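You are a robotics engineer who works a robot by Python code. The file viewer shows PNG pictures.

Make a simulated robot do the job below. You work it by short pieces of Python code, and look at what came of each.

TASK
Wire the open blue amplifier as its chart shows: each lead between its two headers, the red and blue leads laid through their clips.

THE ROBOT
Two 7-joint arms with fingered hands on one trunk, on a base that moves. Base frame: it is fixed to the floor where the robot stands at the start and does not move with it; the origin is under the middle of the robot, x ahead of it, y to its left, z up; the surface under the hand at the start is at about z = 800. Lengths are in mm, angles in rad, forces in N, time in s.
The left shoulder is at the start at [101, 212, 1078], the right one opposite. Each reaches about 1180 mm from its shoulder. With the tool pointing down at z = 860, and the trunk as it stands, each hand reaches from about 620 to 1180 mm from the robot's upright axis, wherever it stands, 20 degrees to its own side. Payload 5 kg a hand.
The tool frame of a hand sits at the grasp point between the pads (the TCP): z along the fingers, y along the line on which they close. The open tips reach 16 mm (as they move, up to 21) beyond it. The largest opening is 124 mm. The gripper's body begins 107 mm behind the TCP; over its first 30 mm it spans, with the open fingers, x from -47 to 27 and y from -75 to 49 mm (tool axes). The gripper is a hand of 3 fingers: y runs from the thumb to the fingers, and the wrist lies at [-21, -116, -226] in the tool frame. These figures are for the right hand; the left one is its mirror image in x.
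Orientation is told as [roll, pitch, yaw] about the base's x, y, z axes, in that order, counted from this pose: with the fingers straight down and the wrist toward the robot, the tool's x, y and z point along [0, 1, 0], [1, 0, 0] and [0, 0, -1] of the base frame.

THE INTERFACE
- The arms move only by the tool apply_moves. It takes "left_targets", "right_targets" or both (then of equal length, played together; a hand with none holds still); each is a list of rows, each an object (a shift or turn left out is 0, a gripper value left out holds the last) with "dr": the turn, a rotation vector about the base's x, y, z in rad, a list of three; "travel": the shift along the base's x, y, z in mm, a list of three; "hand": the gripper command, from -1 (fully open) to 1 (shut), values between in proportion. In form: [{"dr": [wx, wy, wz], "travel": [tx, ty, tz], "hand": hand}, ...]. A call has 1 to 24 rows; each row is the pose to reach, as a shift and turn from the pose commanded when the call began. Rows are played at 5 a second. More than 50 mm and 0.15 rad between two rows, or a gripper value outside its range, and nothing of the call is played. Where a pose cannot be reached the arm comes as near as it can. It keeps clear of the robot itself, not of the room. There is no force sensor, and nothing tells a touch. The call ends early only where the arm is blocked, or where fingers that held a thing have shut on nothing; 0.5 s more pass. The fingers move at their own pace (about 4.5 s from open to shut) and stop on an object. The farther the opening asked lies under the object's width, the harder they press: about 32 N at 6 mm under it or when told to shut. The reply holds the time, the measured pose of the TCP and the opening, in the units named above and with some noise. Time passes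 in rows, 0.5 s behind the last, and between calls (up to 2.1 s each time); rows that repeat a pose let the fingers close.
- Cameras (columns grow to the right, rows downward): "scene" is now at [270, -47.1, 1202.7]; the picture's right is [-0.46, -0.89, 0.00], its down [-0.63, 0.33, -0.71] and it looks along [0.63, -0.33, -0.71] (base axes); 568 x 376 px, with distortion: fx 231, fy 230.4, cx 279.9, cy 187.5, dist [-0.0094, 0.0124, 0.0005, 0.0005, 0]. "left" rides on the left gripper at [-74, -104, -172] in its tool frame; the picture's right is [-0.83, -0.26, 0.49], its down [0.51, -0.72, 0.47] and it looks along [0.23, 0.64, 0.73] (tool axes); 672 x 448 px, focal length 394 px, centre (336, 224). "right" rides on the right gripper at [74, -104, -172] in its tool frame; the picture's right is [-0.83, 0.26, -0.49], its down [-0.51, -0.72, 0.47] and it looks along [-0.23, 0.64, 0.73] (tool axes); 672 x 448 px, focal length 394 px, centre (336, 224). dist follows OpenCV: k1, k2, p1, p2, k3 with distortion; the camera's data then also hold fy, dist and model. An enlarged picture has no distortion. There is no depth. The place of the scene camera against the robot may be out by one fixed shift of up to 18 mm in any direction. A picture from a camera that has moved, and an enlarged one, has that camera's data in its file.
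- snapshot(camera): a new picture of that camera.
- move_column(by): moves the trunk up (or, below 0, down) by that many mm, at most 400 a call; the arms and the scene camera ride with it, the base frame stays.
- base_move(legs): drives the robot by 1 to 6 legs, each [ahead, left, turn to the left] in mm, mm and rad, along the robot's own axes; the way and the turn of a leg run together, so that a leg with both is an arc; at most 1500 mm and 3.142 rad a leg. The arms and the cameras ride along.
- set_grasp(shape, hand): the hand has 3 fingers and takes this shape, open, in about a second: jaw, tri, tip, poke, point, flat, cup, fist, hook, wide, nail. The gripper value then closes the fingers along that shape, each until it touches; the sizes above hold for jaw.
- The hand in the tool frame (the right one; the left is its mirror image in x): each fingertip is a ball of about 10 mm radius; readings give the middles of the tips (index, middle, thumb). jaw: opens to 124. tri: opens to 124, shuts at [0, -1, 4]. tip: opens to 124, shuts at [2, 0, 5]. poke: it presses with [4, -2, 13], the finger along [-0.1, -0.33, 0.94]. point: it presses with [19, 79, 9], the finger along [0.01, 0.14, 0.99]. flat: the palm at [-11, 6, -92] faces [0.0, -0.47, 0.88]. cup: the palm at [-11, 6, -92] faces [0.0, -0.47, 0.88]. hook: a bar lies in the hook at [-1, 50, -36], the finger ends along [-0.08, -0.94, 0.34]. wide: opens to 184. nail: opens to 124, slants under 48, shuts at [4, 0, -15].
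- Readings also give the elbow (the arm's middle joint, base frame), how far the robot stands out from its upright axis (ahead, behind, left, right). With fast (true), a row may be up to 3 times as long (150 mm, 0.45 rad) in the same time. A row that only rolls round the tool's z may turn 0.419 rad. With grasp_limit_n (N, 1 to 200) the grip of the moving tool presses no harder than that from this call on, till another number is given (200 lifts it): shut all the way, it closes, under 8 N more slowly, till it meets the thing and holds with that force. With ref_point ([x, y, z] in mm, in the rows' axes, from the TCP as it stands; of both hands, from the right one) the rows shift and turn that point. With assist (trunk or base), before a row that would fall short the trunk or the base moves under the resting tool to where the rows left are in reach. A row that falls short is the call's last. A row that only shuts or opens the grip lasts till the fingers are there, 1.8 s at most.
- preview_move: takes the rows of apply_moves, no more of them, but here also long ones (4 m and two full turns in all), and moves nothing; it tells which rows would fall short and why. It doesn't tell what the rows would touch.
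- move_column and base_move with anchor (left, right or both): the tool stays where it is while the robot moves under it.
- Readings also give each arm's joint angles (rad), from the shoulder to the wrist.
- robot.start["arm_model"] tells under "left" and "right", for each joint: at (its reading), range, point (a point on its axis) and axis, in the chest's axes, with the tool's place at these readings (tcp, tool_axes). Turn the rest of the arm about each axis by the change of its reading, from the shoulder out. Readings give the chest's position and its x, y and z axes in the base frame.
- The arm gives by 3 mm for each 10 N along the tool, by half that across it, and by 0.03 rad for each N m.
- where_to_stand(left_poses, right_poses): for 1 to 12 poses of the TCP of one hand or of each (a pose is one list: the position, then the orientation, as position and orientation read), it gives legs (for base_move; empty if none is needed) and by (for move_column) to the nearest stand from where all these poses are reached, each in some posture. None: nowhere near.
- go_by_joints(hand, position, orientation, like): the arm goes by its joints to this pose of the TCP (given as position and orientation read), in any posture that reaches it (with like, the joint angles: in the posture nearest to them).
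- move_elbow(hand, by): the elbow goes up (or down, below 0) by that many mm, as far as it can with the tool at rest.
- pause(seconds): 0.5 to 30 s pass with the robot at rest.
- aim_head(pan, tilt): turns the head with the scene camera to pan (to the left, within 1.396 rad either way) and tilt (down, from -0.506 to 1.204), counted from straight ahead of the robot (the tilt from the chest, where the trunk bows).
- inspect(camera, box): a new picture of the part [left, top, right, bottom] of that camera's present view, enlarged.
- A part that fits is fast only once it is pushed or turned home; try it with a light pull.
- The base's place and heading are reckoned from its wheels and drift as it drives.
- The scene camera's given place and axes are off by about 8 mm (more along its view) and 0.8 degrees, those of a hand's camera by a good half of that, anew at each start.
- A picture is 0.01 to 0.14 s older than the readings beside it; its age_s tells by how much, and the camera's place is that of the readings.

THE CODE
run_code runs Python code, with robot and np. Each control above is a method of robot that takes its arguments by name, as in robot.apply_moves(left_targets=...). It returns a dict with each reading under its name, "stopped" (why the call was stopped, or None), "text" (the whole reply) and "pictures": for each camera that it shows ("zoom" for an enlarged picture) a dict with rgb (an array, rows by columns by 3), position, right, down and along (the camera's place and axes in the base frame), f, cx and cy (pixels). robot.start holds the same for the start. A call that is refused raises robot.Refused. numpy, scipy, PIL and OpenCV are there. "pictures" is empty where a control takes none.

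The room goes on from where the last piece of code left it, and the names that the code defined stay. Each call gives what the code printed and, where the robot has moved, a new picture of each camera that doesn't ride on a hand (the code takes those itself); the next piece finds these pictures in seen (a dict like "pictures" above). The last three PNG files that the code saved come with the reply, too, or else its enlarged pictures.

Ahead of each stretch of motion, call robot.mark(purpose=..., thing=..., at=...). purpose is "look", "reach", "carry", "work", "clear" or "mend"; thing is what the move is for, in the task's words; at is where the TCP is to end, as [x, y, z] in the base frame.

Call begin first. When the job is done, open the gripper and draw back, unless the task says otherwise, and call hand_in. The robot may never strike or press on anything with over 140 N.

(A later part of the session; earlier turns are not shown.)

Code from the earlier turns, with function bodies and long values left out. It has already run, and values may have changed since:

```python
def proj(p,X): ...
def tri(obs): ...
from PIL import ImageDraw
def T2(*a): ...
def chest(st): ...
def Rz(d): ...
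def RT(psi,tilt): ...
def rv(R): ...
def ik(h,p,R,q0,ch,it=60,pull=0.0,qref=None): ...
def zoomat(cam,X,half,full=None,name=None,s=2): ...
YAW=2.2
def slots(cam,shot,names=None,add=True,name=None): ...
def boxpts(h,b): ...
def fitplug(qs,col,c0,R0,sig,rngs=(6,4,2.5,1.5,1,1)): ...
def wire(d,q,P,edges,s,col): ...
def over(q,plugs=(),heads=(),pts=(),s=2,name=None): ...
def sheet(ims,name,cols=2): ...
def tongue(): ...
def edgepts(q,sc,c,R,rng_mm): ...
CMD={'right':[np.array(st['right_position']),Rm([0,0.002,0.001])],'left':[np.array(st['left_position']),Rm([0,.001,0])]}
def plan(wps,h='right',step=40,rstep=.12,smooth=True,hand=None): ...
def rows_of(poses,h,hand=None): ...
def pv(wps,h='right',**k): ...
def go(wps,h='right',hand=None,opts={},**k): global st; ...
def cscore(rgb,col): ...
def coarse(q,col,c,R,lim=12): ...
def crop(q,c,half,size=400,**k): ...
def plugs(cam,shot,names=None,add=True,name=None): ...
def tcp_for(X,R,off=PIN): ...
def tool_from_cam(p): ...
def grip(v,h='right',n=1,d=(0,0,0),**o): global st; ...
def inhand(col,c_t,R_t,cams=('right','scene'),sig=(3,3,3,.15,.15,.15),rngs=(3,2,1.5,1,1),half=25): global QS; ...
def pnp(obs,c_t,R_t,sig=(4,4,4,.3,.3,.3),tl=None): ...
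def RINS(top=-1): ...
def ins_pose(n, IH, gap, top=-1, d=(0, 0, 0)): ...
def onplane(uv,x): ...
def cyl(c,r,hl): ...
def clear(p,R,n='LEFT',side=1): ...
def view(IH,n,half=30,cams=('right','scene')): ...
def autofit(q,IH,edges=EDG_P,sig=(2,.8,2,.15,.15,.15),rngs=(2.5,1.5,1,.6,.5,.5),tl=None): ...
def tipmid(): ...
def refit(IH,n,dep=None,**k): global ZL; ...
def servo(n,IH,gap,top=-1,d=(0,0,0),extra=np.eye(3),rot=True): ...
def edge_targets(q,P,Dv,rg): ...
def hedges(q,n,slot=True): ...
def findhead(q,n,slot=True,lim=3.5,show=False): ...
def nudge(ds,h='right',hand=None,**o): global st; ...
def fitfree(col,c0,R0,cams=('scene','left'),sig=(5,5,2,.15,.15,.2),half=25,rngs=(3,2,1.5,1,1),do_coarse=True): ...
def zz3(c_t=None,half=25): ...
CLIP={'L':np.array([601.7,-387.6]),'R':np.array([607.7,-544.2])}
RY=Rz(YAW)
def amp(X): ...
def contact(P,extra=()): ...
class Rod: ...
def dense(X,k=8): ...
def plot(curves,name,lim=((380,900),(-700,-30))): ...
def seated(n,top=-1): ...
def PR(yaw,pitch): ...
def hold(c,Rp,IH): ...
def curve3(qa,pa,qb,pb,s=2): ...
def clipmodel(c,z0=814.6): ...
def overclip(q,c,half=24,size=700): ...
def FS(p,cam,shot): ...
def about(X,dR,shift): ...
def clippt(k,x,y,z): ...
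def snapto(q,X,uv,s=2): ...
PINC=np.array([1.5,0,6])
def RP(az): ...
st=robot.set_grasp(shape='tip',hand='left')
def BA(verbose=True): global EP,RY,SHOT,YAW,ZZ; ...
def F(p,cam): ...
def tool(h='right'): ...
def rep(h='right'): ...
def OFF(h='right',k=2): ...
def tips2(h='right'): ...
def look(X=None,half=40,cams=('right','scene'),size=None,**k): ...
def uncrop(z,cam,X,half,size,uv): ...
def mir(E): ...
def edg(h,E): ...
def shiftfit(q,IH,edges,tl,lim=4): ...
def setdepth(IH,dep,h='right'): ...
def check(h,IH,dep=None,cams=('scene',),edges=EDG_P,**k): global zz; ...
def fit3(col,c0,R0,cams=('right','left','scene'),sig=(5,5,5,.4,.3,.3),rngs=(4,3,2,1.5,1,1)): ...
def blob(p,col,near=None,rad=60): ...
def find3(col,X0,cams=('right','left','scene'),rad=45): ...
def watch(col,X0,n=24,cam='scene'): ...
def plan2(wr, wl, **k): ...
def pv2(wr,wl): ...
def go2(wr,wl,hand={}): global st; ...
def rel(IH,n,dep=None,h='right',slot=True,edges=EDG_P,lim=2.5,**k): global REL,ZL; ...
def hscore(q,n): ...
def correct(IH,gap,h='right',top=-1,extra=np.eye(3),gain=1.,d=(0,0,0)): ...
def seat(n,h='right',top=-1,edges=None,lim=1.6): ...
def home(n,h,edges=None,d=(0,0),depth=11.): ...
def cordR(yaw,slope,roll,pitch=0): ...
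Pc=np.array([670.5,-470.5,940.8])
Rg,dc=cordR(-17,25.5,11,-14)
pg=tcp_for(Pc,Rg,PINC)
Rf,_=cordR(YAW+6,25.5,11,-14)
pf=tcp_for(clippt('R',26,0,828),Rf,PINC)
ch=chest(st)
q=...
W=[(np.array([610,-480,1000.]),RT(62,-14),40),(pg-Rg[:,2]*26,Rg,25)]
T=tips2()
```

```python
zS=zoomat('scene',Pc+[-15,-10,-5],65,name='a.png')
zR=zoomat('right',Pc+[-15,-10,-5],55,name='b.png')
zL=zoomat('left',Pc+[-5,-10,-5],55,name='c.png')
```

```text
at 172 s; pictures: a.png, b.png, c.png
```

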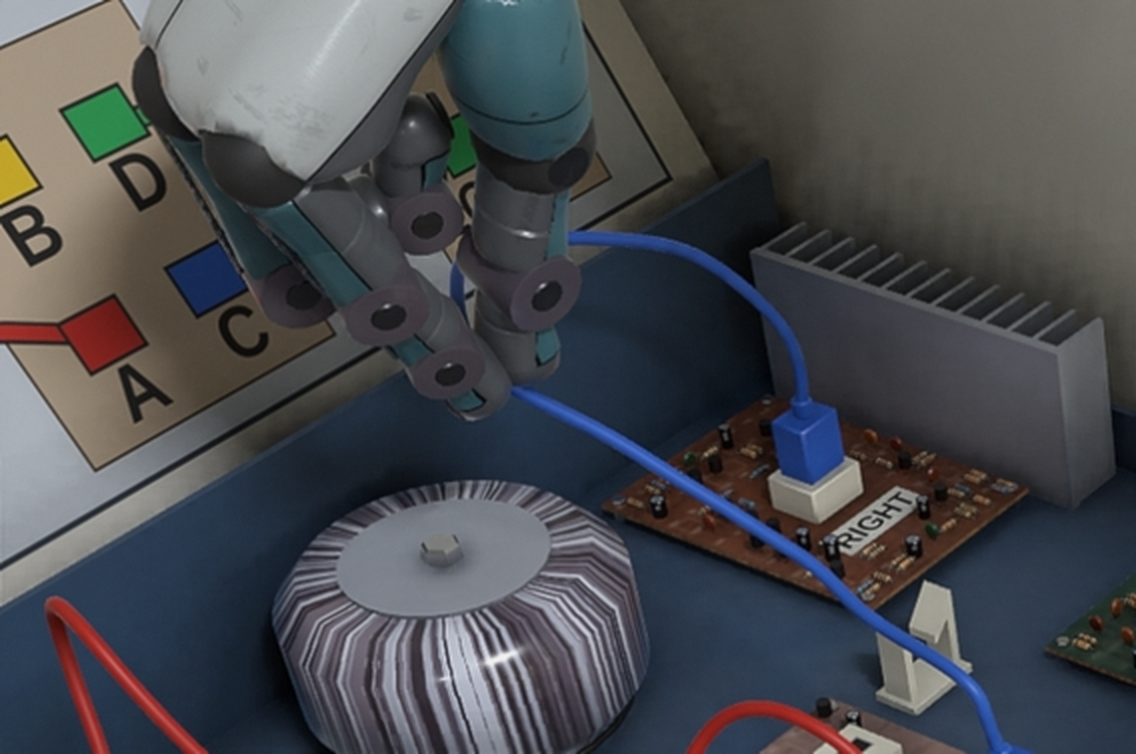

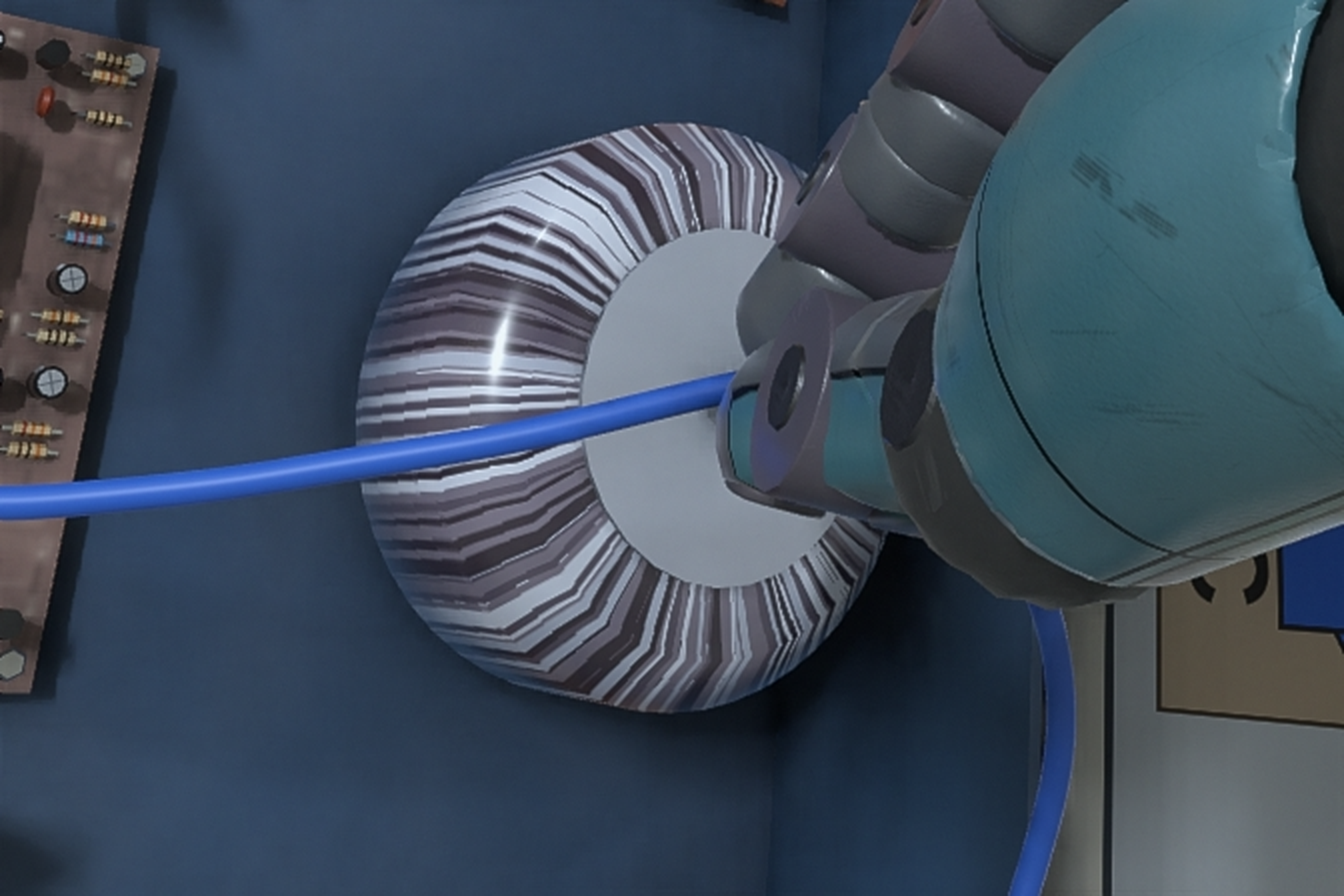

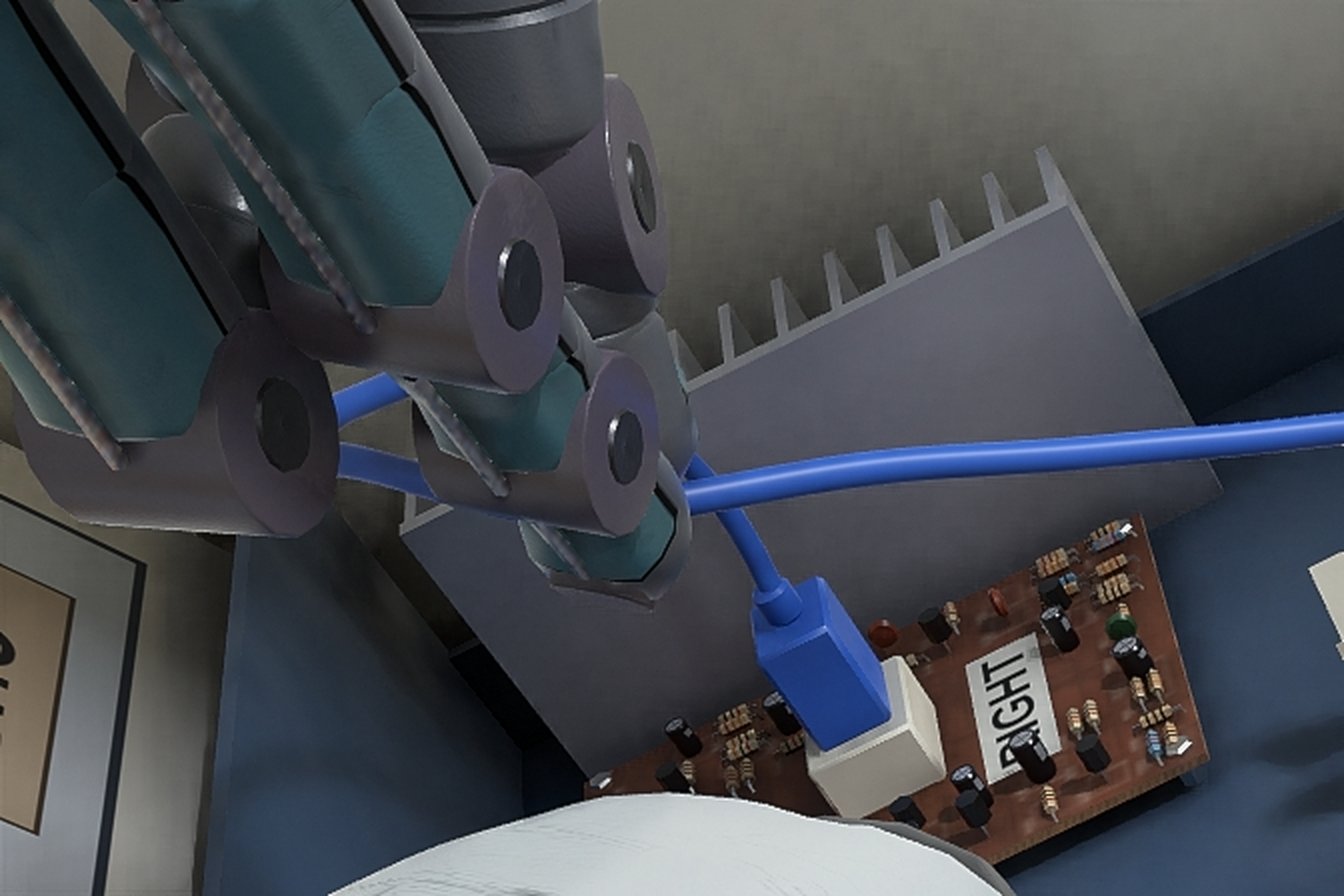

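```python
pR=[(730,388),(650,406),(560,427),(470,445),(380,461),(280,475),(180,489),(80,498)]
pL=[(600,512),(690,497),(780,481),(870,468),(960,461),(1060,454),(1160,444),(1260,436),(1340,430)]
pS=[(480,368),(515,388),(560,412),(620,444),(680,480),(740,516),(800,556),(850,600)]
qS,qR,qL=F(zS,'scene'),F(zR,'right'),F(zL,'left')
p,R=tool()
def show(c):
    s=np.r_[0,np.cumsum(np.linalg.norm(np.diff(c,axis=0),axis=1))];d=-np.gradient(c,axis=0)
    print(np.c_[s,c,np.degrees(np.arctan2(d[:,1],d[:,0])),np.degrees(np.arctan2(d[:,2],np.hypot(d[:,0],d[:,1]))),(c-p)@R].round(1))
c1=curve3(qR,pR,qL,pL);c2=curve3(qR,pR,qS,pS);show(c1);show(c2)
```

```text
[[   0.   664.9 -471.8  933.5   20.6   23.4    9.5   -3.3   10.9]
 [  10.7  655.8 -475.3  929.3   21.1   24.5   17.8   -9.1   14.2]
 [  22.1  646.2 -479.1  924.3   20.7   27.    26.6  -15.3   18.1]
 [  33.3  637.  -482.4  919.    19.1   28.6   35.3  -20.9   22.3]
 [  44.   628.  -485.4  913.8   17.2   27.7   43.8  -26.    26.4]
 [  55.6  618.1 -488.2  908.6   15.9   26.8   53.3  -31.4   30.3]
 [  66.9  608.4 -491.   903.5   14.2   26.6   62.5  -36.7   34.1]
 [  77.8  598.8 -493.1  898.7   12.5   26.3   71.8  -41.3   37.5]]
[[   0.   665.8 -471.6  932.2   21.2   26.1    9.1   -2.6   12.2]
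 [  10.6  656.9 -475.   927.5   21.4   26.3   17.3   -8.2   15.9]
 [  22.2  647.3 -478.9  922.4   20.5   26.1   26.2  -14.4   20.1]
 [  33.2  637.9 -482.1  917.6   19.    27.    34.9  -20.1   23.8]
 [  44.2  628.7 -485.2  912.4   17.2   27.1   43.6  -25.4   27.9]
 [  55.9  618.6 -488.1  907.2   15.9   26.    53.2  -30.9   31.7]
 [  67.3  608.8 -490.9  902.3   14.2   26.5   62.5  -36.3   35.4]
 [  78.3  599.2 -493.1  897.3   12.6   27.    71.8  -40.9   38.9]]
at 172 s; pictures: none, as the robot has not moved
```

```python
Ct=np.array([3,1.3,9.])
Rf=Rz(-15)@CMD['right'][1]
pf=tcp_for(clippt('R',28,1,862),Rf,Ct)-OFF()
W=[(pf+[6,14,32],Rf,22),(pf,Rf,14)]
pv(W+[(pf-[0,0,38],Rf)])
q,e,m,P=ik('right',pf-[0,0,38],Rf,st['right_joint angles'],chest(st));print(q,e,m,'elbow',P[3],'wrist',P[5])
```

```text
9 every row is in reach
right fingertips at the last pose, as now bent (base frame): [[636.0, -540.0, 826.0], [636.0, -539.0, 897.0], [631.0, -553.0, 831.0]]
[ 2.061  0.585 -1.825  1.045  2.038 -0.894 -1.246] 9.177039382184685e-06 0.7408499346374071 elbow [ 132.359 -530.292 1178.909] wrist [ 559.278 -586.424 1074.358]
at 172 s; pictures: scene
```

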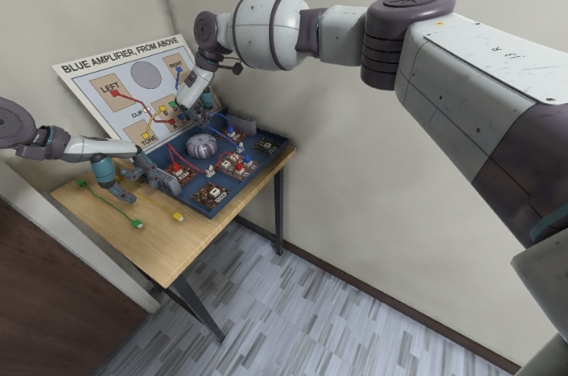

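```python
robot.mark(purpose='carry',thing='blue lead to the right clip',at=list(map(float,pf)))
go(W,'right')
def cliplook(half=42,k='R'):
    global zS,zR,zL,qS,qR,qL
    X=clippt(k,4,0,840)
    zS=zoomat('scene',X,half,name='a.png');zR=zoomat('right',X,half,name='b.png');zL=zoomat('left',X,half,name='c.png')
    qS,qR,qL=F(zS,'scene'),F(zR,'right'),F(zL,'left')
cliplook(55)
```

```text
right t 174.2 pos [632.8, -546.8, 872.0] err [-1.2  0.5 -0.7] [ 0.2 -0.  -0.1] w 0.0 tips [[4.1, 6.1, 6.9], [0.5, -6.8, 4.0]] 
  q [2.105, 0.602, -1.812, 1.077, 2.028, -0.932, -1.211] elb [125.6, -537.6, 1197.4]
at 174 s; pictures: scene, a.png, b.png, c.png
```

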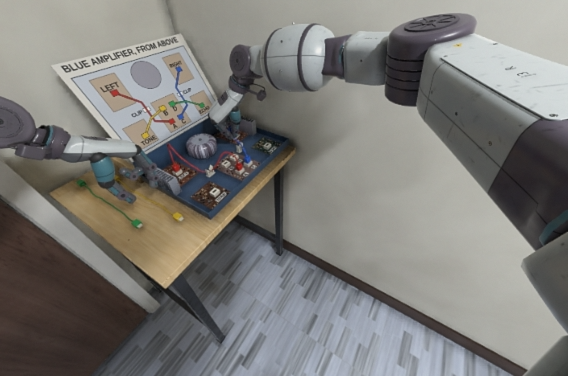

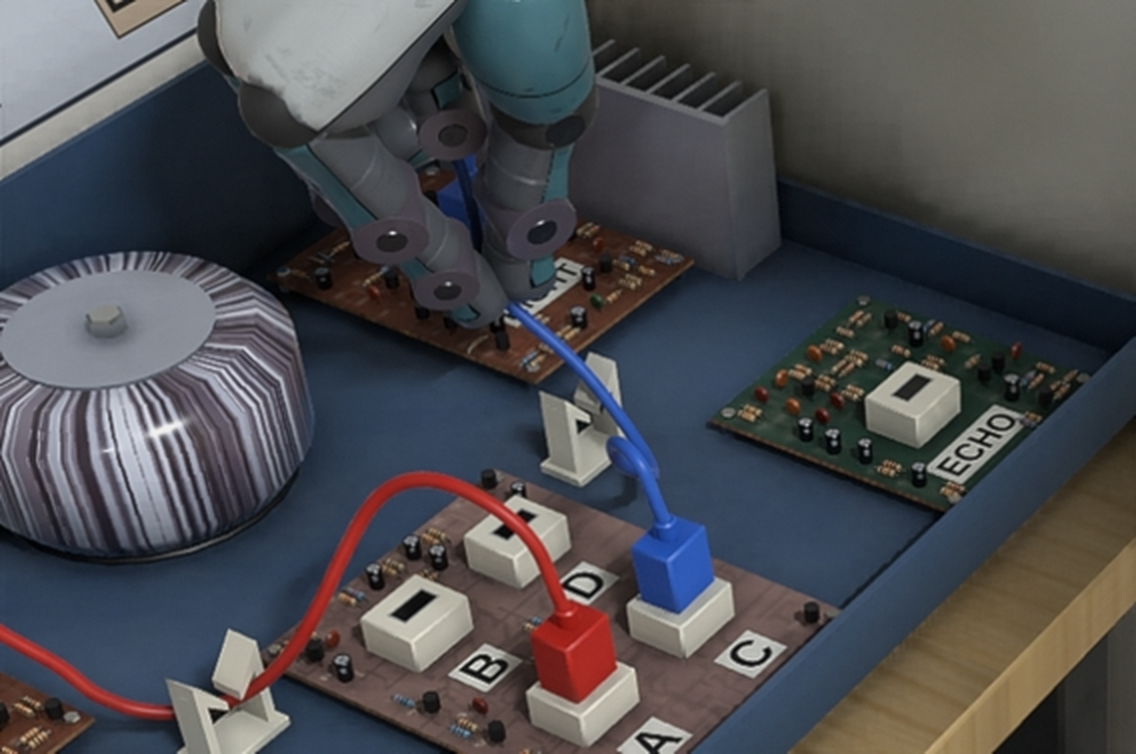

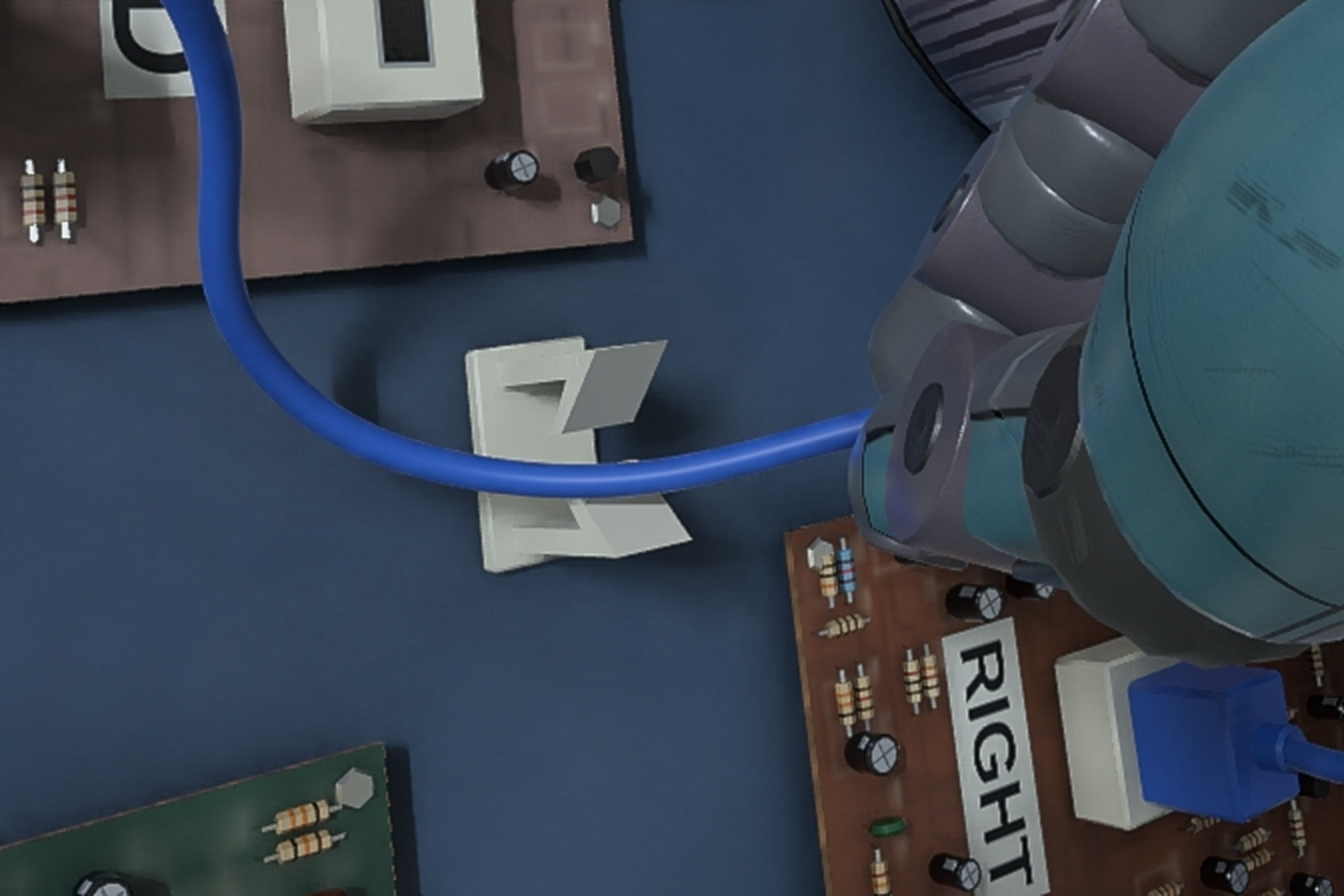

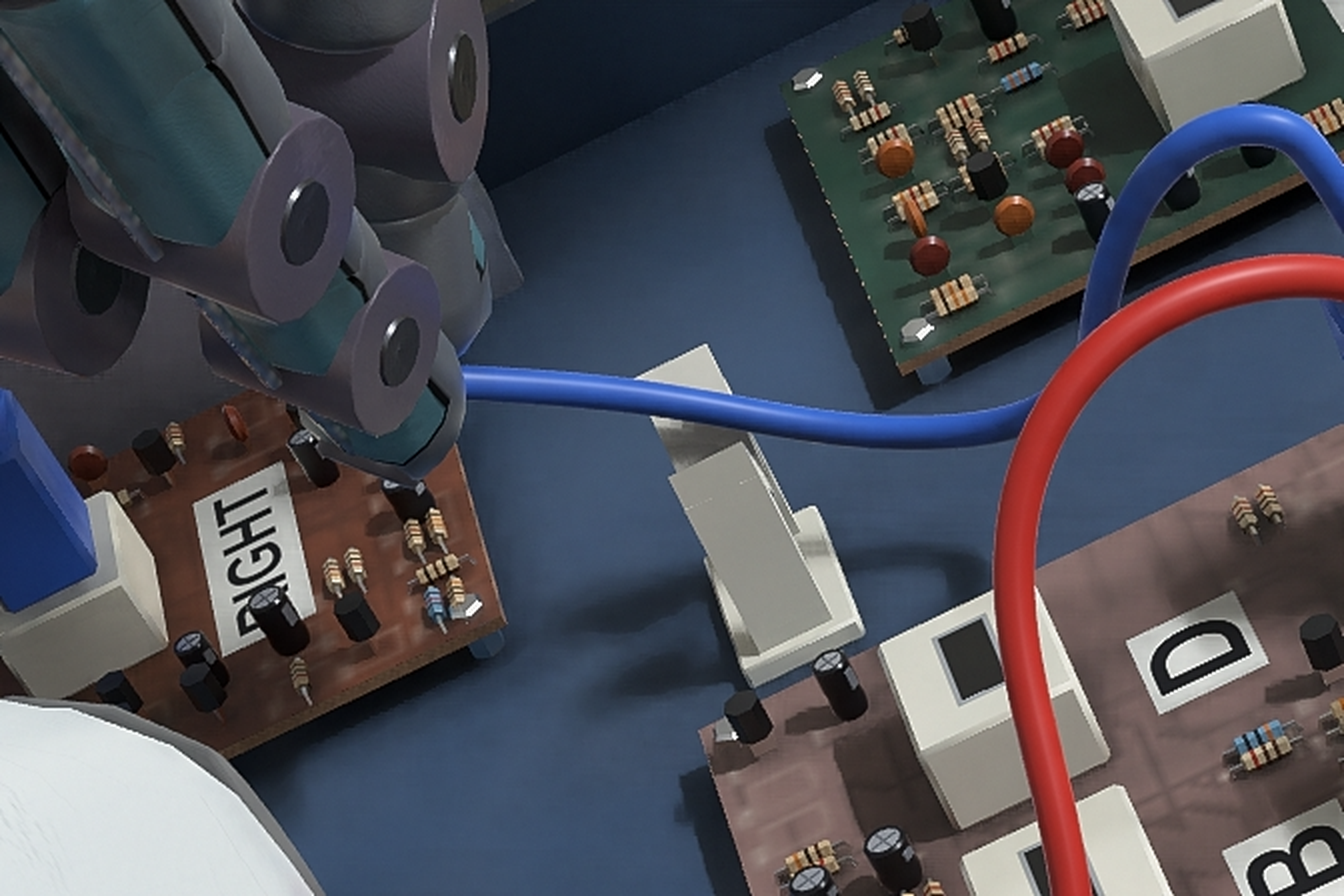

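```python
Xc=clippt('R',0,0,842.3)
print(tri([(qR,641/2,445/2),(qL,689/2,409/2)]),Xc)
qR2=snapto(qR,Xc,(641,445));qL2=snapto(qL,Xc,(689,409))
pR=[(865,428),(800,446),(740,462),(680,473),(620,479),(560,480),(500,475),(440,465),(380,447),(320,416),(270,372),(235,320),(220,260)]
pL=[(380,378),(465,383),(540,387),(610,394),(680,402),(750,414),(820,425),(890,432),(960,430),(1020,420),(1070,380),(1098,310),(1115,240),(1150,175)]
def showc(c,k='R'):
    c=(c-np.r_[CLIP[k],0])@RY;d=-np.gradient(c,axis=0)
    print(np.c_[c,np.degrees(np.arctan2(d[:,1],d[:,0])),np.degrees(np.arctan2(d[:,2],np.hypot(d[:,0],d[:,1])))].round(1))
showc(curve3(qR2,pR,qL2,pL))
print('thumb nail corner',RY.T@(tri([(qR2,862/2,540/2),(qL2,523/2,283/2)])[0]-np.r_[CLIP['R'],0]))
print('tips',(tips2()-np.r_[CLIP['R'],0])@RY)
print('RIGHT pcb corner',RY.T@(tri([(qR2,786/2,532/2),(qL2,506/2,618/2)])[0]-np.r_[CLIP['R'],0]))
print('main pcb corner',RY.T@(tri([(qR2,632/2,240/2),(qL2,698/2,730/2)])[0]-np.r_[CLIP['R'],0]))
```

```text
(array([ 605.544, -547.3  ,  843.613]), [1.01, 1.01]) [ 606.622 -548.256  842.3  ]
[[ 22.9  -1.8 856.8   8.6  33.8]
 [ 16.1  -2.8 852.2   8.6  35. ]
 [ 10.1  -3.7 847.8   5.8  35.7]
 [  4.2  -4.  843.7   0.   34.9]
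 [ -1.7  -3.7 839.6  -5.7  34.1]
 [ -7.5  -2.8 835.7 -11.8  31.6]
 [-13.5  -1.2 832.2 -17.4  26.1]
 [-19.6   0.9 829.5 -22.9  17.1]
 [-26.    4.  828.  -30.1   5.2]
 [-32.8   8.6 828.1 -37.8 -10.5]
 [-39.1  14.2 831.1 -45.4 -26.8]
 [-44.1  20.1 836.3 -54.6 -40.5]
 [-47.6  26.2 843.6 -60.3 -46.5]]
thumb nail corner [ 14.041 -13.226 860.902]
tips [[ 28.358   4.818 862.941]
 [ 22.965  -6.356 868.758]]
RIGHT pcb corner [ 35.12  -16.851 817.756]
main pcb corner [ 15.093  26.163 818.347]
at 174 s; pictures: none, as the robot has not moved
```

```python
robot.mark(purpose='work',thing='blue lead into the right clip',at=list(map(float,CMD['right'][0]+[0,3.6,-23])))
nudge([np.array(d,float) for d in [(0,3,-4),(0,3.6,-9),(0,3.6,-14),(0,3.6,-19),(0,3.6,-23)]])
cliplook(45)
```

```text
right t 175.7 pos [634.8, -543.5, 850.6] err [-0.   0.3  0.3] [ 0.3  0.  -0.1] w 0.0 tips [[4.1, 6.1, 6.9], [0.5, -6.8, 4.0]] 
  q [2.079, 0.593, -1.822, 1.068, 2.03, -0.904, -1.222] elb [129.3, -531.9, 1186.4]
at 176 s; pictures: scene, a.png, b.png, c.png
```

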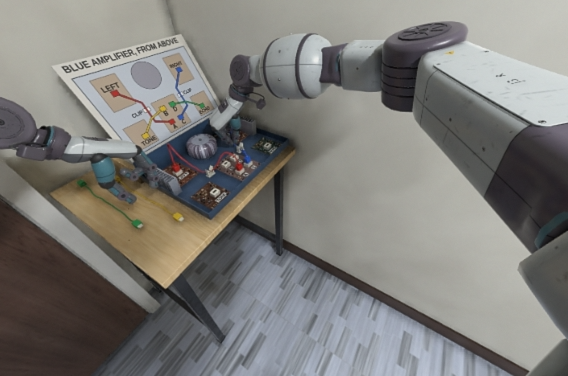

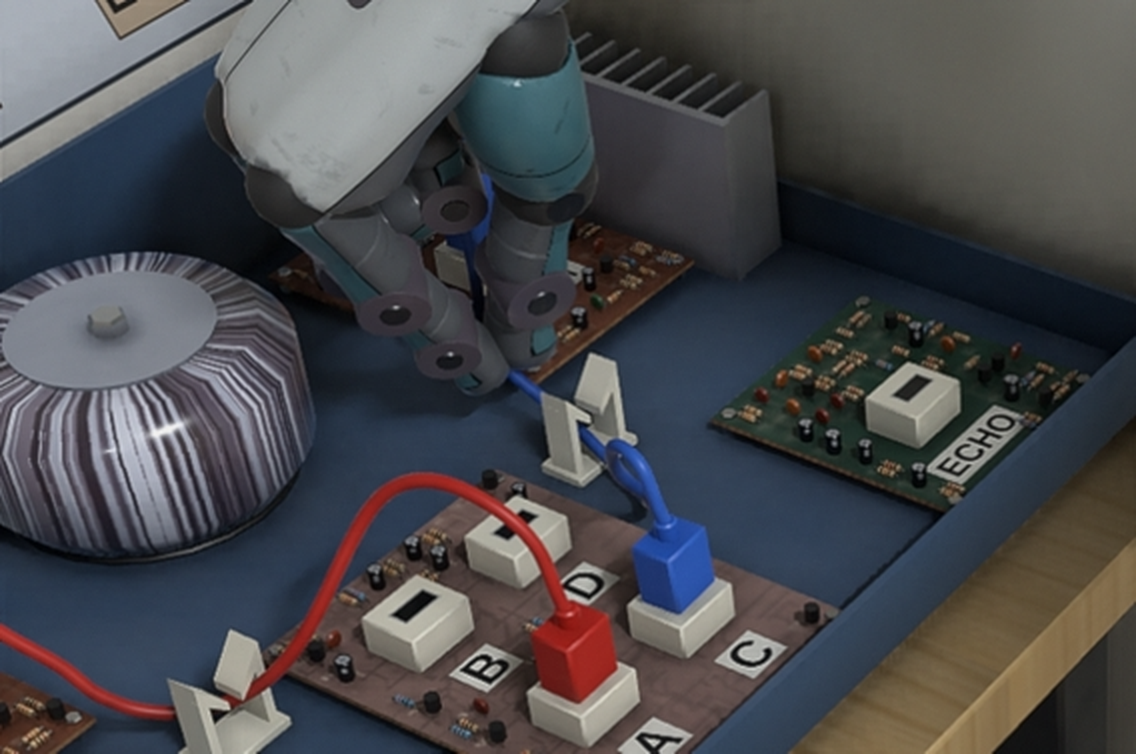

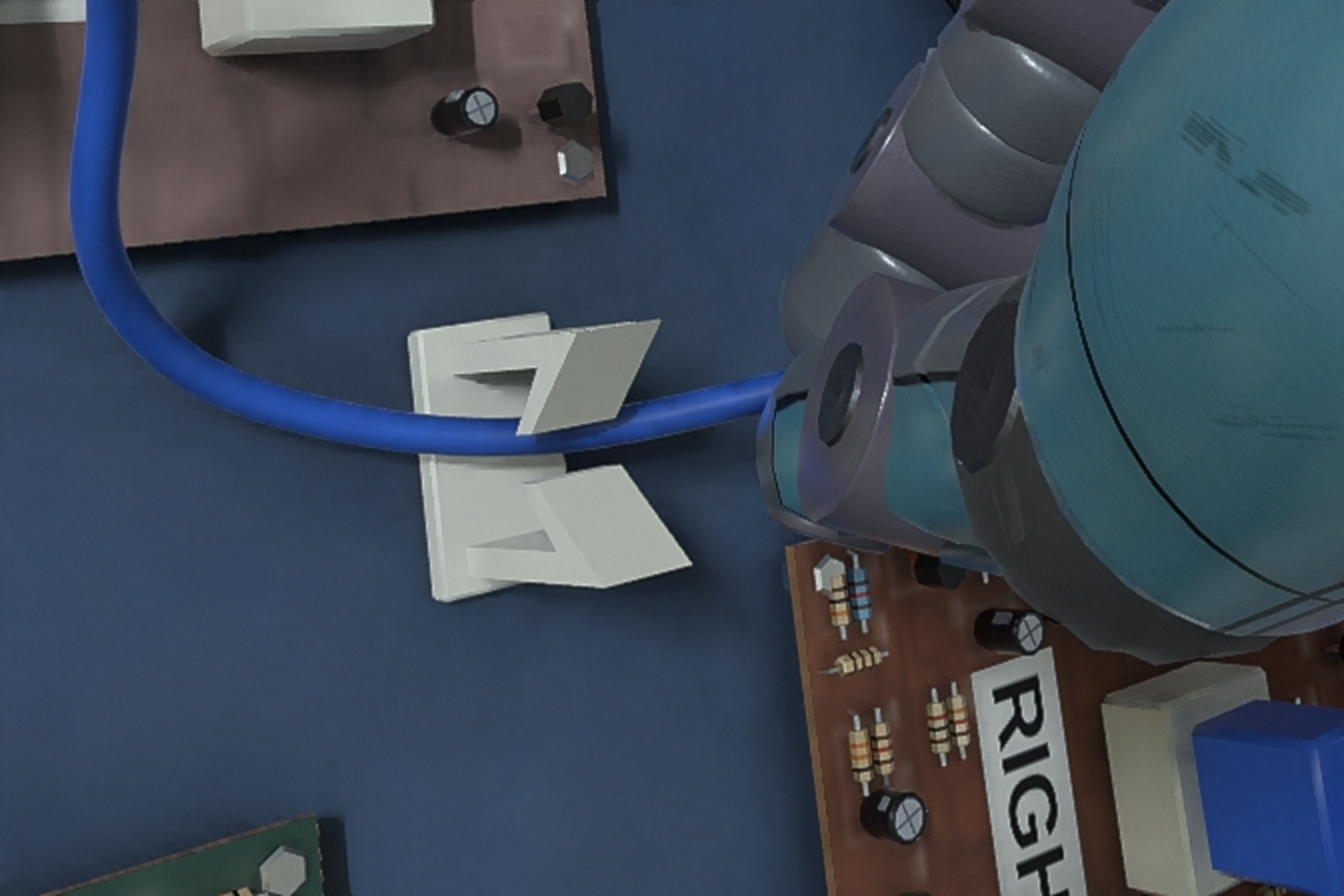

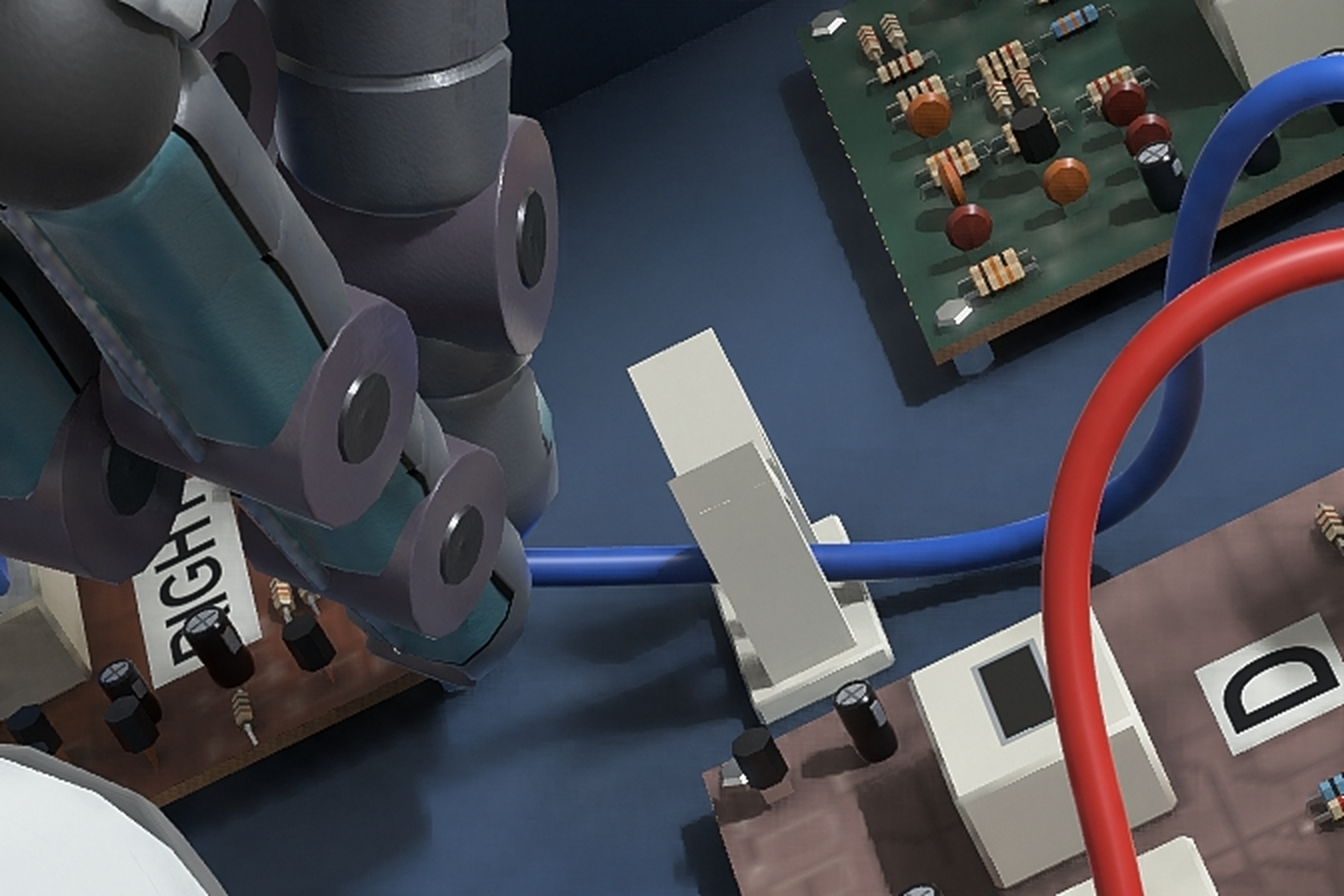

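```python
p1,R1=about(clippt('R',0,0,825),Rz(-14),np.array([3,-1.5,-7.]))
go([(p1,R1,4)],'right',smooth=False)
zz=look(clippt('R',6,0,832),32,('right','left','scene'),500)
```

```text
right t 176.8 pos [637.2, -551.1, 842.5] err [-0.1  1.5 -0.5] [-0.1  0.1  0.1] w 0.0 tips [[4.1, 6.1, 6.9], [0.5, -6.8, 4.0]] 
  q [2.121, 0.592, -1.918, 1.114, 1.937, -0.78, -0.899] elb [131.5, -533.2, 1200.0]
at 177 s; pictures: scene, d.png
```

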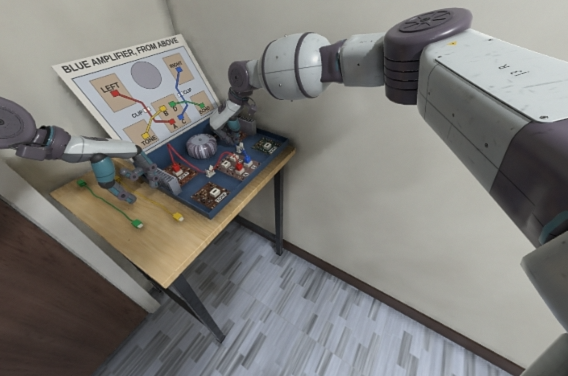

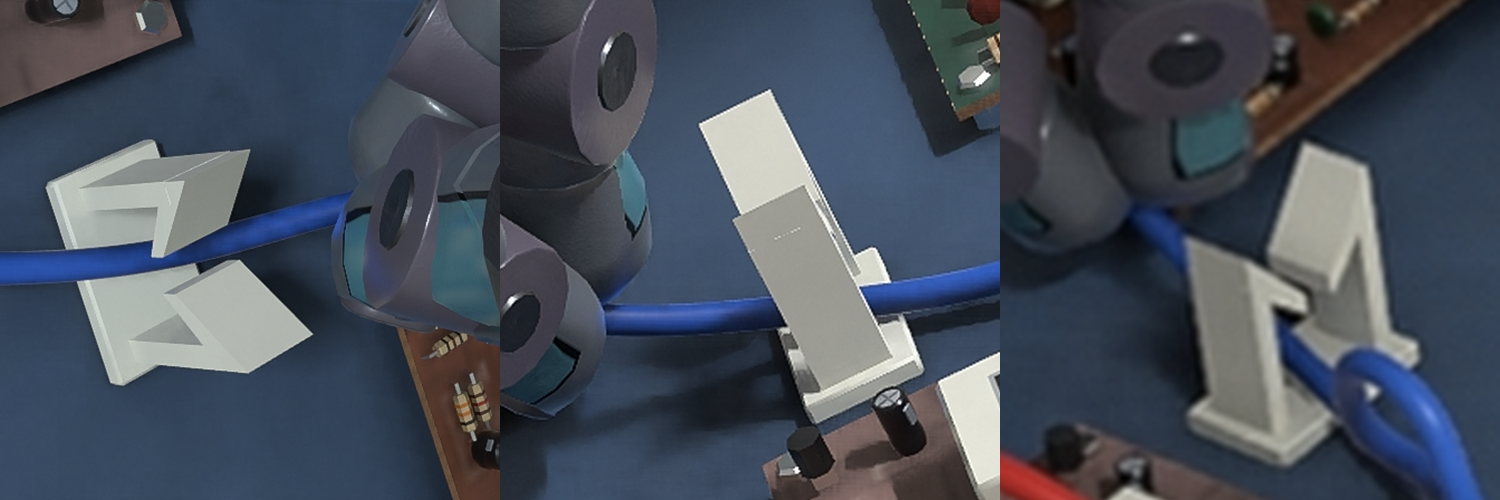

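```python
robot.mark(purpose='clear',thing='blue lead in the right clip',at=[610,-545,950])
grip(.72,'right',2,np.array((2.5,1,0.)),grasp_limit_n=200)
zz=look(clippt('R',25,0,860),75,('right','left','scene'),600)
```

```text
right t 177.7 pos [638.6, -549.3, 842.1] err [-1.   1.4 -0.8] [-0.1 -0.   0.2] w 20.0 tips [[1.5, 19.8, 5.2], [0.4, -21.1, 3.0]] 
  q [2.119, 0.586, -1.915, 1.108, 1.937, -0.782, -0.902] elb [131.6, -531.4, 1201.7]
at 178 s; pictures: scene, d.png
```

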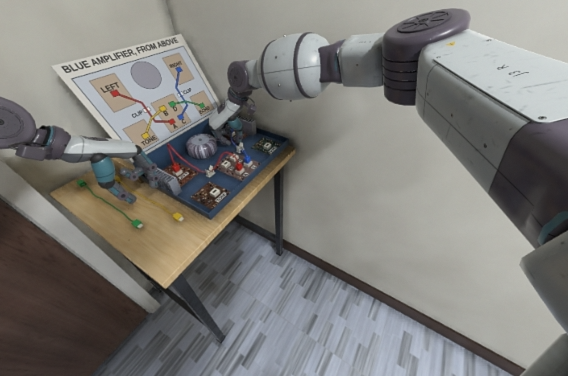

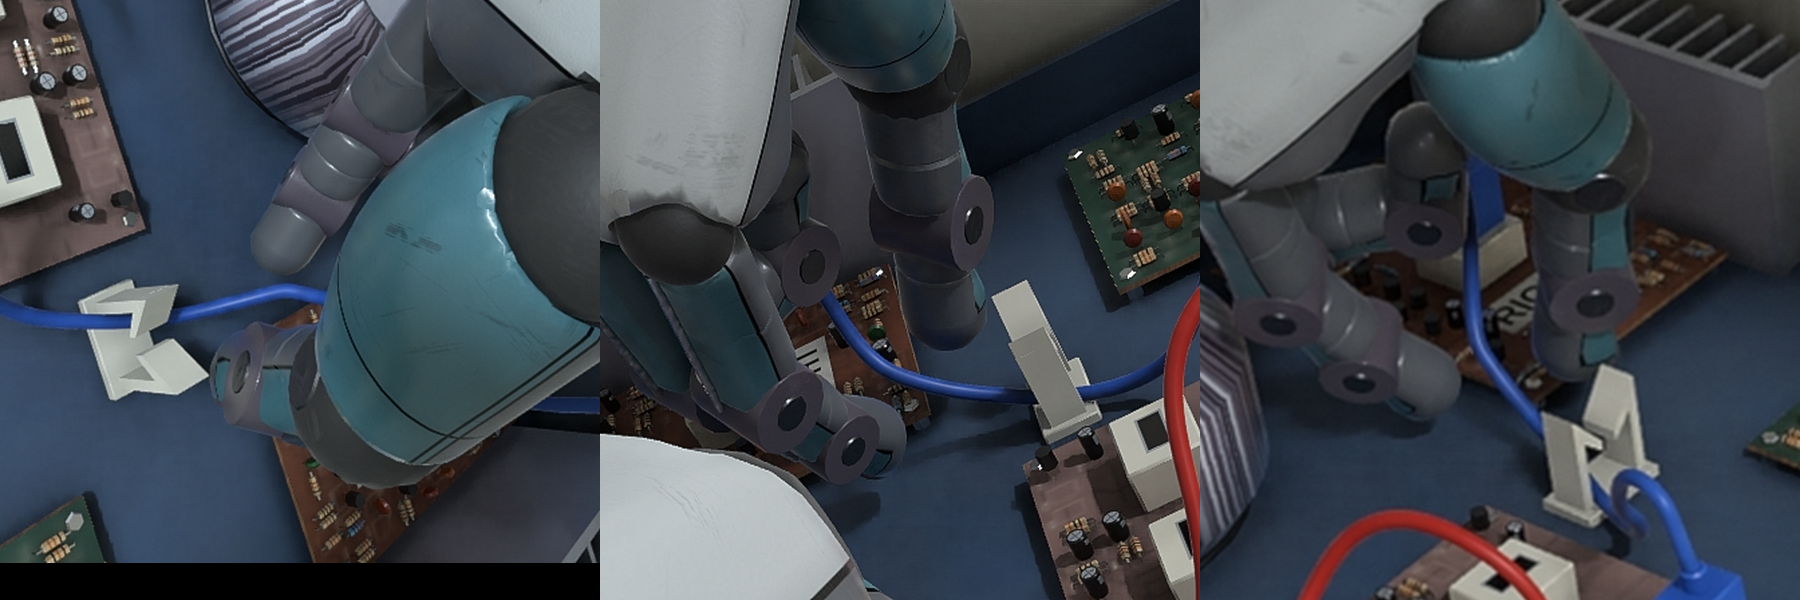

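```python
p,R=tool();hp=(p,R)
X=p+R@[0,-15,-70]
hS=zoomat('scene',X,100,name='a.png');hL=zoomat('left',X,100,name='b.png')
```

```text
at 178 s; pictures: a.png, b.png
```

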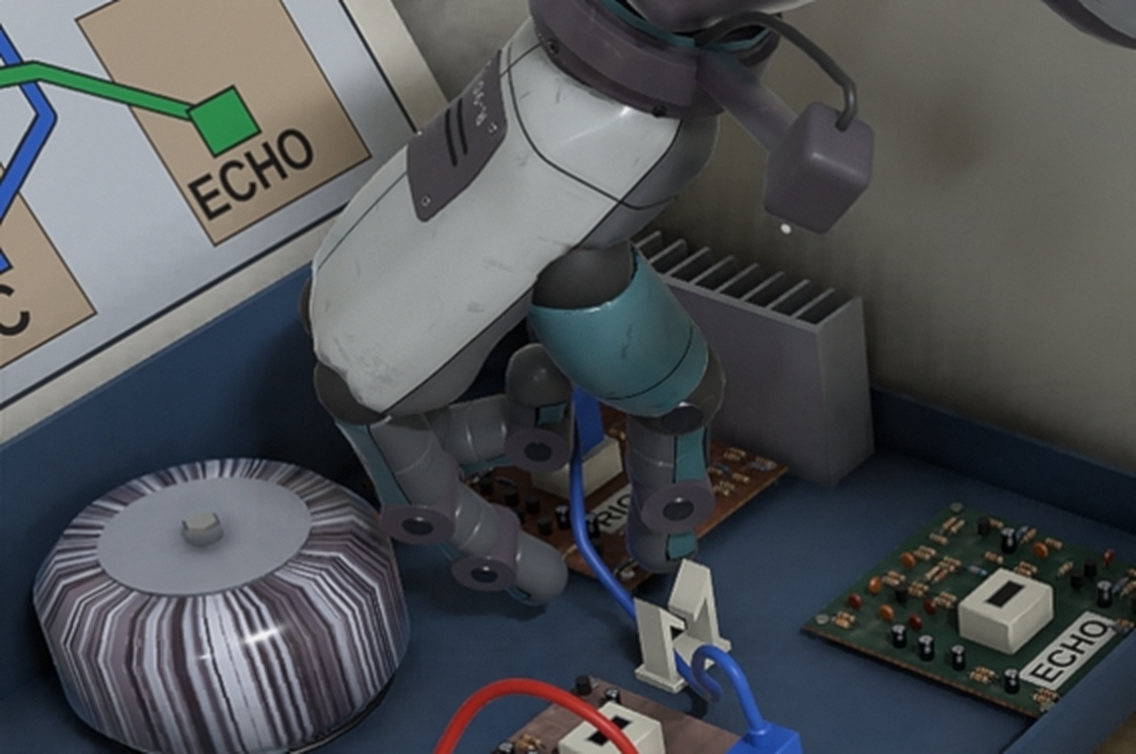

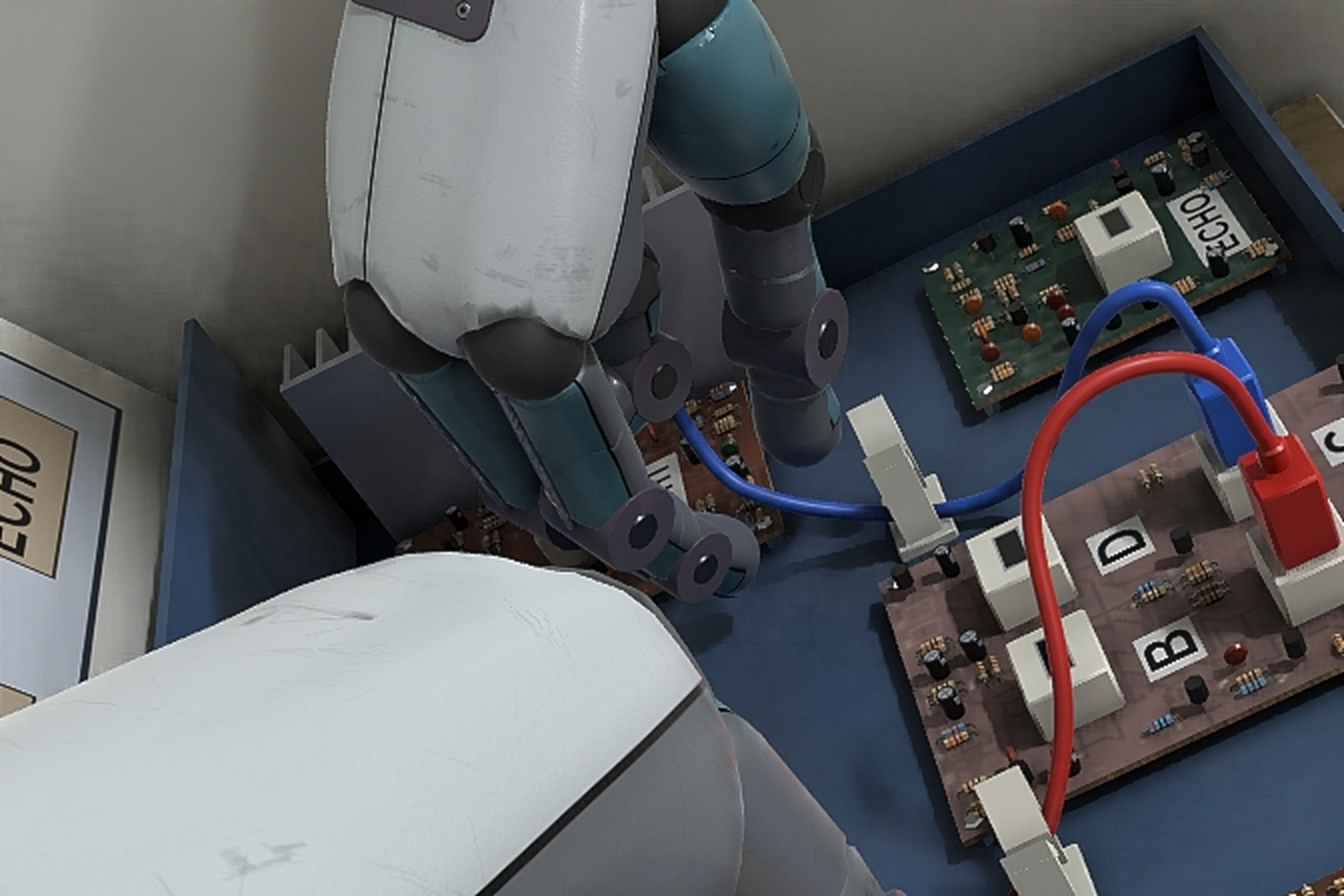

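```python
p,R=hp
for n,a,b in [('iDIP',(485,573),(706,566)),('iPIP',(417,526),(644,530)),('tIP',(677,510),(828,339)),('mDIP',(538,451),(663,381)),('iMCP',(362,375),(523,335)),('tMCP',(686,418),(815,172)),('screw',(426,200),(463,9)),('itip',(538,575),(720,552)),('ttip',(660,545),(797,425))]:
    X,e=T2((hS,'scene',a,2),(hL,'left',b,2));print(n,((X-p)@R).round(1),e)
CAP=[((1,19,4),(3,35,-6),10),((3,35,-6),(6,53,-30),12),((6,53,-30),(10,50,-78),13),((10,50,-78),(5,-30,-130),18),
 ((-20,50,-78),(-25,-30,-130),18),((-20,50,-78),(-20,45,-30),13),((-20,45,-30),(-15,8,-37),12),((-15,8,-37),(-13,-3,-58),11),
 ((0,-20,3),(2,-33,-14),11),((2,-33,-14),(2,-48,-48),13),((2,-48,-48),(2,-42,-72),19),((2,-42,-72),(2,-35,-100),22),((-10,-25,-125),(-15,-75,-175),32),((-15,-75,-175),(-21,-116,-226),42),((74,-108,-182),(20,-90,-185),18)]
def spheres(p,R,h='right',op=0):
    o=[]
    for i,(a,b,r) in enumerate(CAP):
        a=np.array(a,float);b=np.array(b,float)
        for t in np.linspace(0,1,max(2,int(np.linalg.norm(b-a)/6))):
            x=a+t*(b-a)
            if i in(0,1,2,8,9,10): x[1]+=np.sign(x[1])*op/2*np.clip(1+x[2]/90,0,1)
            if h=='left': x[0]*=-1
            o.append(np.r_[p+R@x,r,i])
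    return np.array(o)
def drawsp(q,S,s=2):
    im=over(q,s=s);d=ImageDraw.Draw(im)
    for x in S:
        u,v=proj(q,x[:3])*s;rr=abs(x[3]*q['f']*s/((x[:3]-q['position'])@q['along']));d.ellipse([u-rr,v-rr,u+rr,v+rr],outline='orange')
    return im
S_=spheres(p,R);sheet([drawsp(F(hS,'scene'),S_,1.5),drawsp(F(hL,'left'),S_,1.3)],'a.png')
```

```text
iDIP [ 12.8  31.3 -13.1] [0.85, 0.85]
iPIP [ 17.4  41.1 -43.1] [0.8, 0.8]
tIP [ 12.1 -31.9 -22.3] [0.89, 0.89]
mDIP [ -4.1   4.3 -41.4] [0.89, 0.89]
iMCP [ 12.7  35.1 -98.9] [0.33, 0.33]
tMCP [ 16.7 -46.6 -62.7] [0.84, 0.84]
screw [   0.5   -0.1 -142.6] [0.67, 0.67]
itip [ 1.7 20.1  3.2] [1.68, 1.68]
ttip [  0.5 -19.5   2.1] [1.94, 1.94]
at 178 s; pictures: a.png
```

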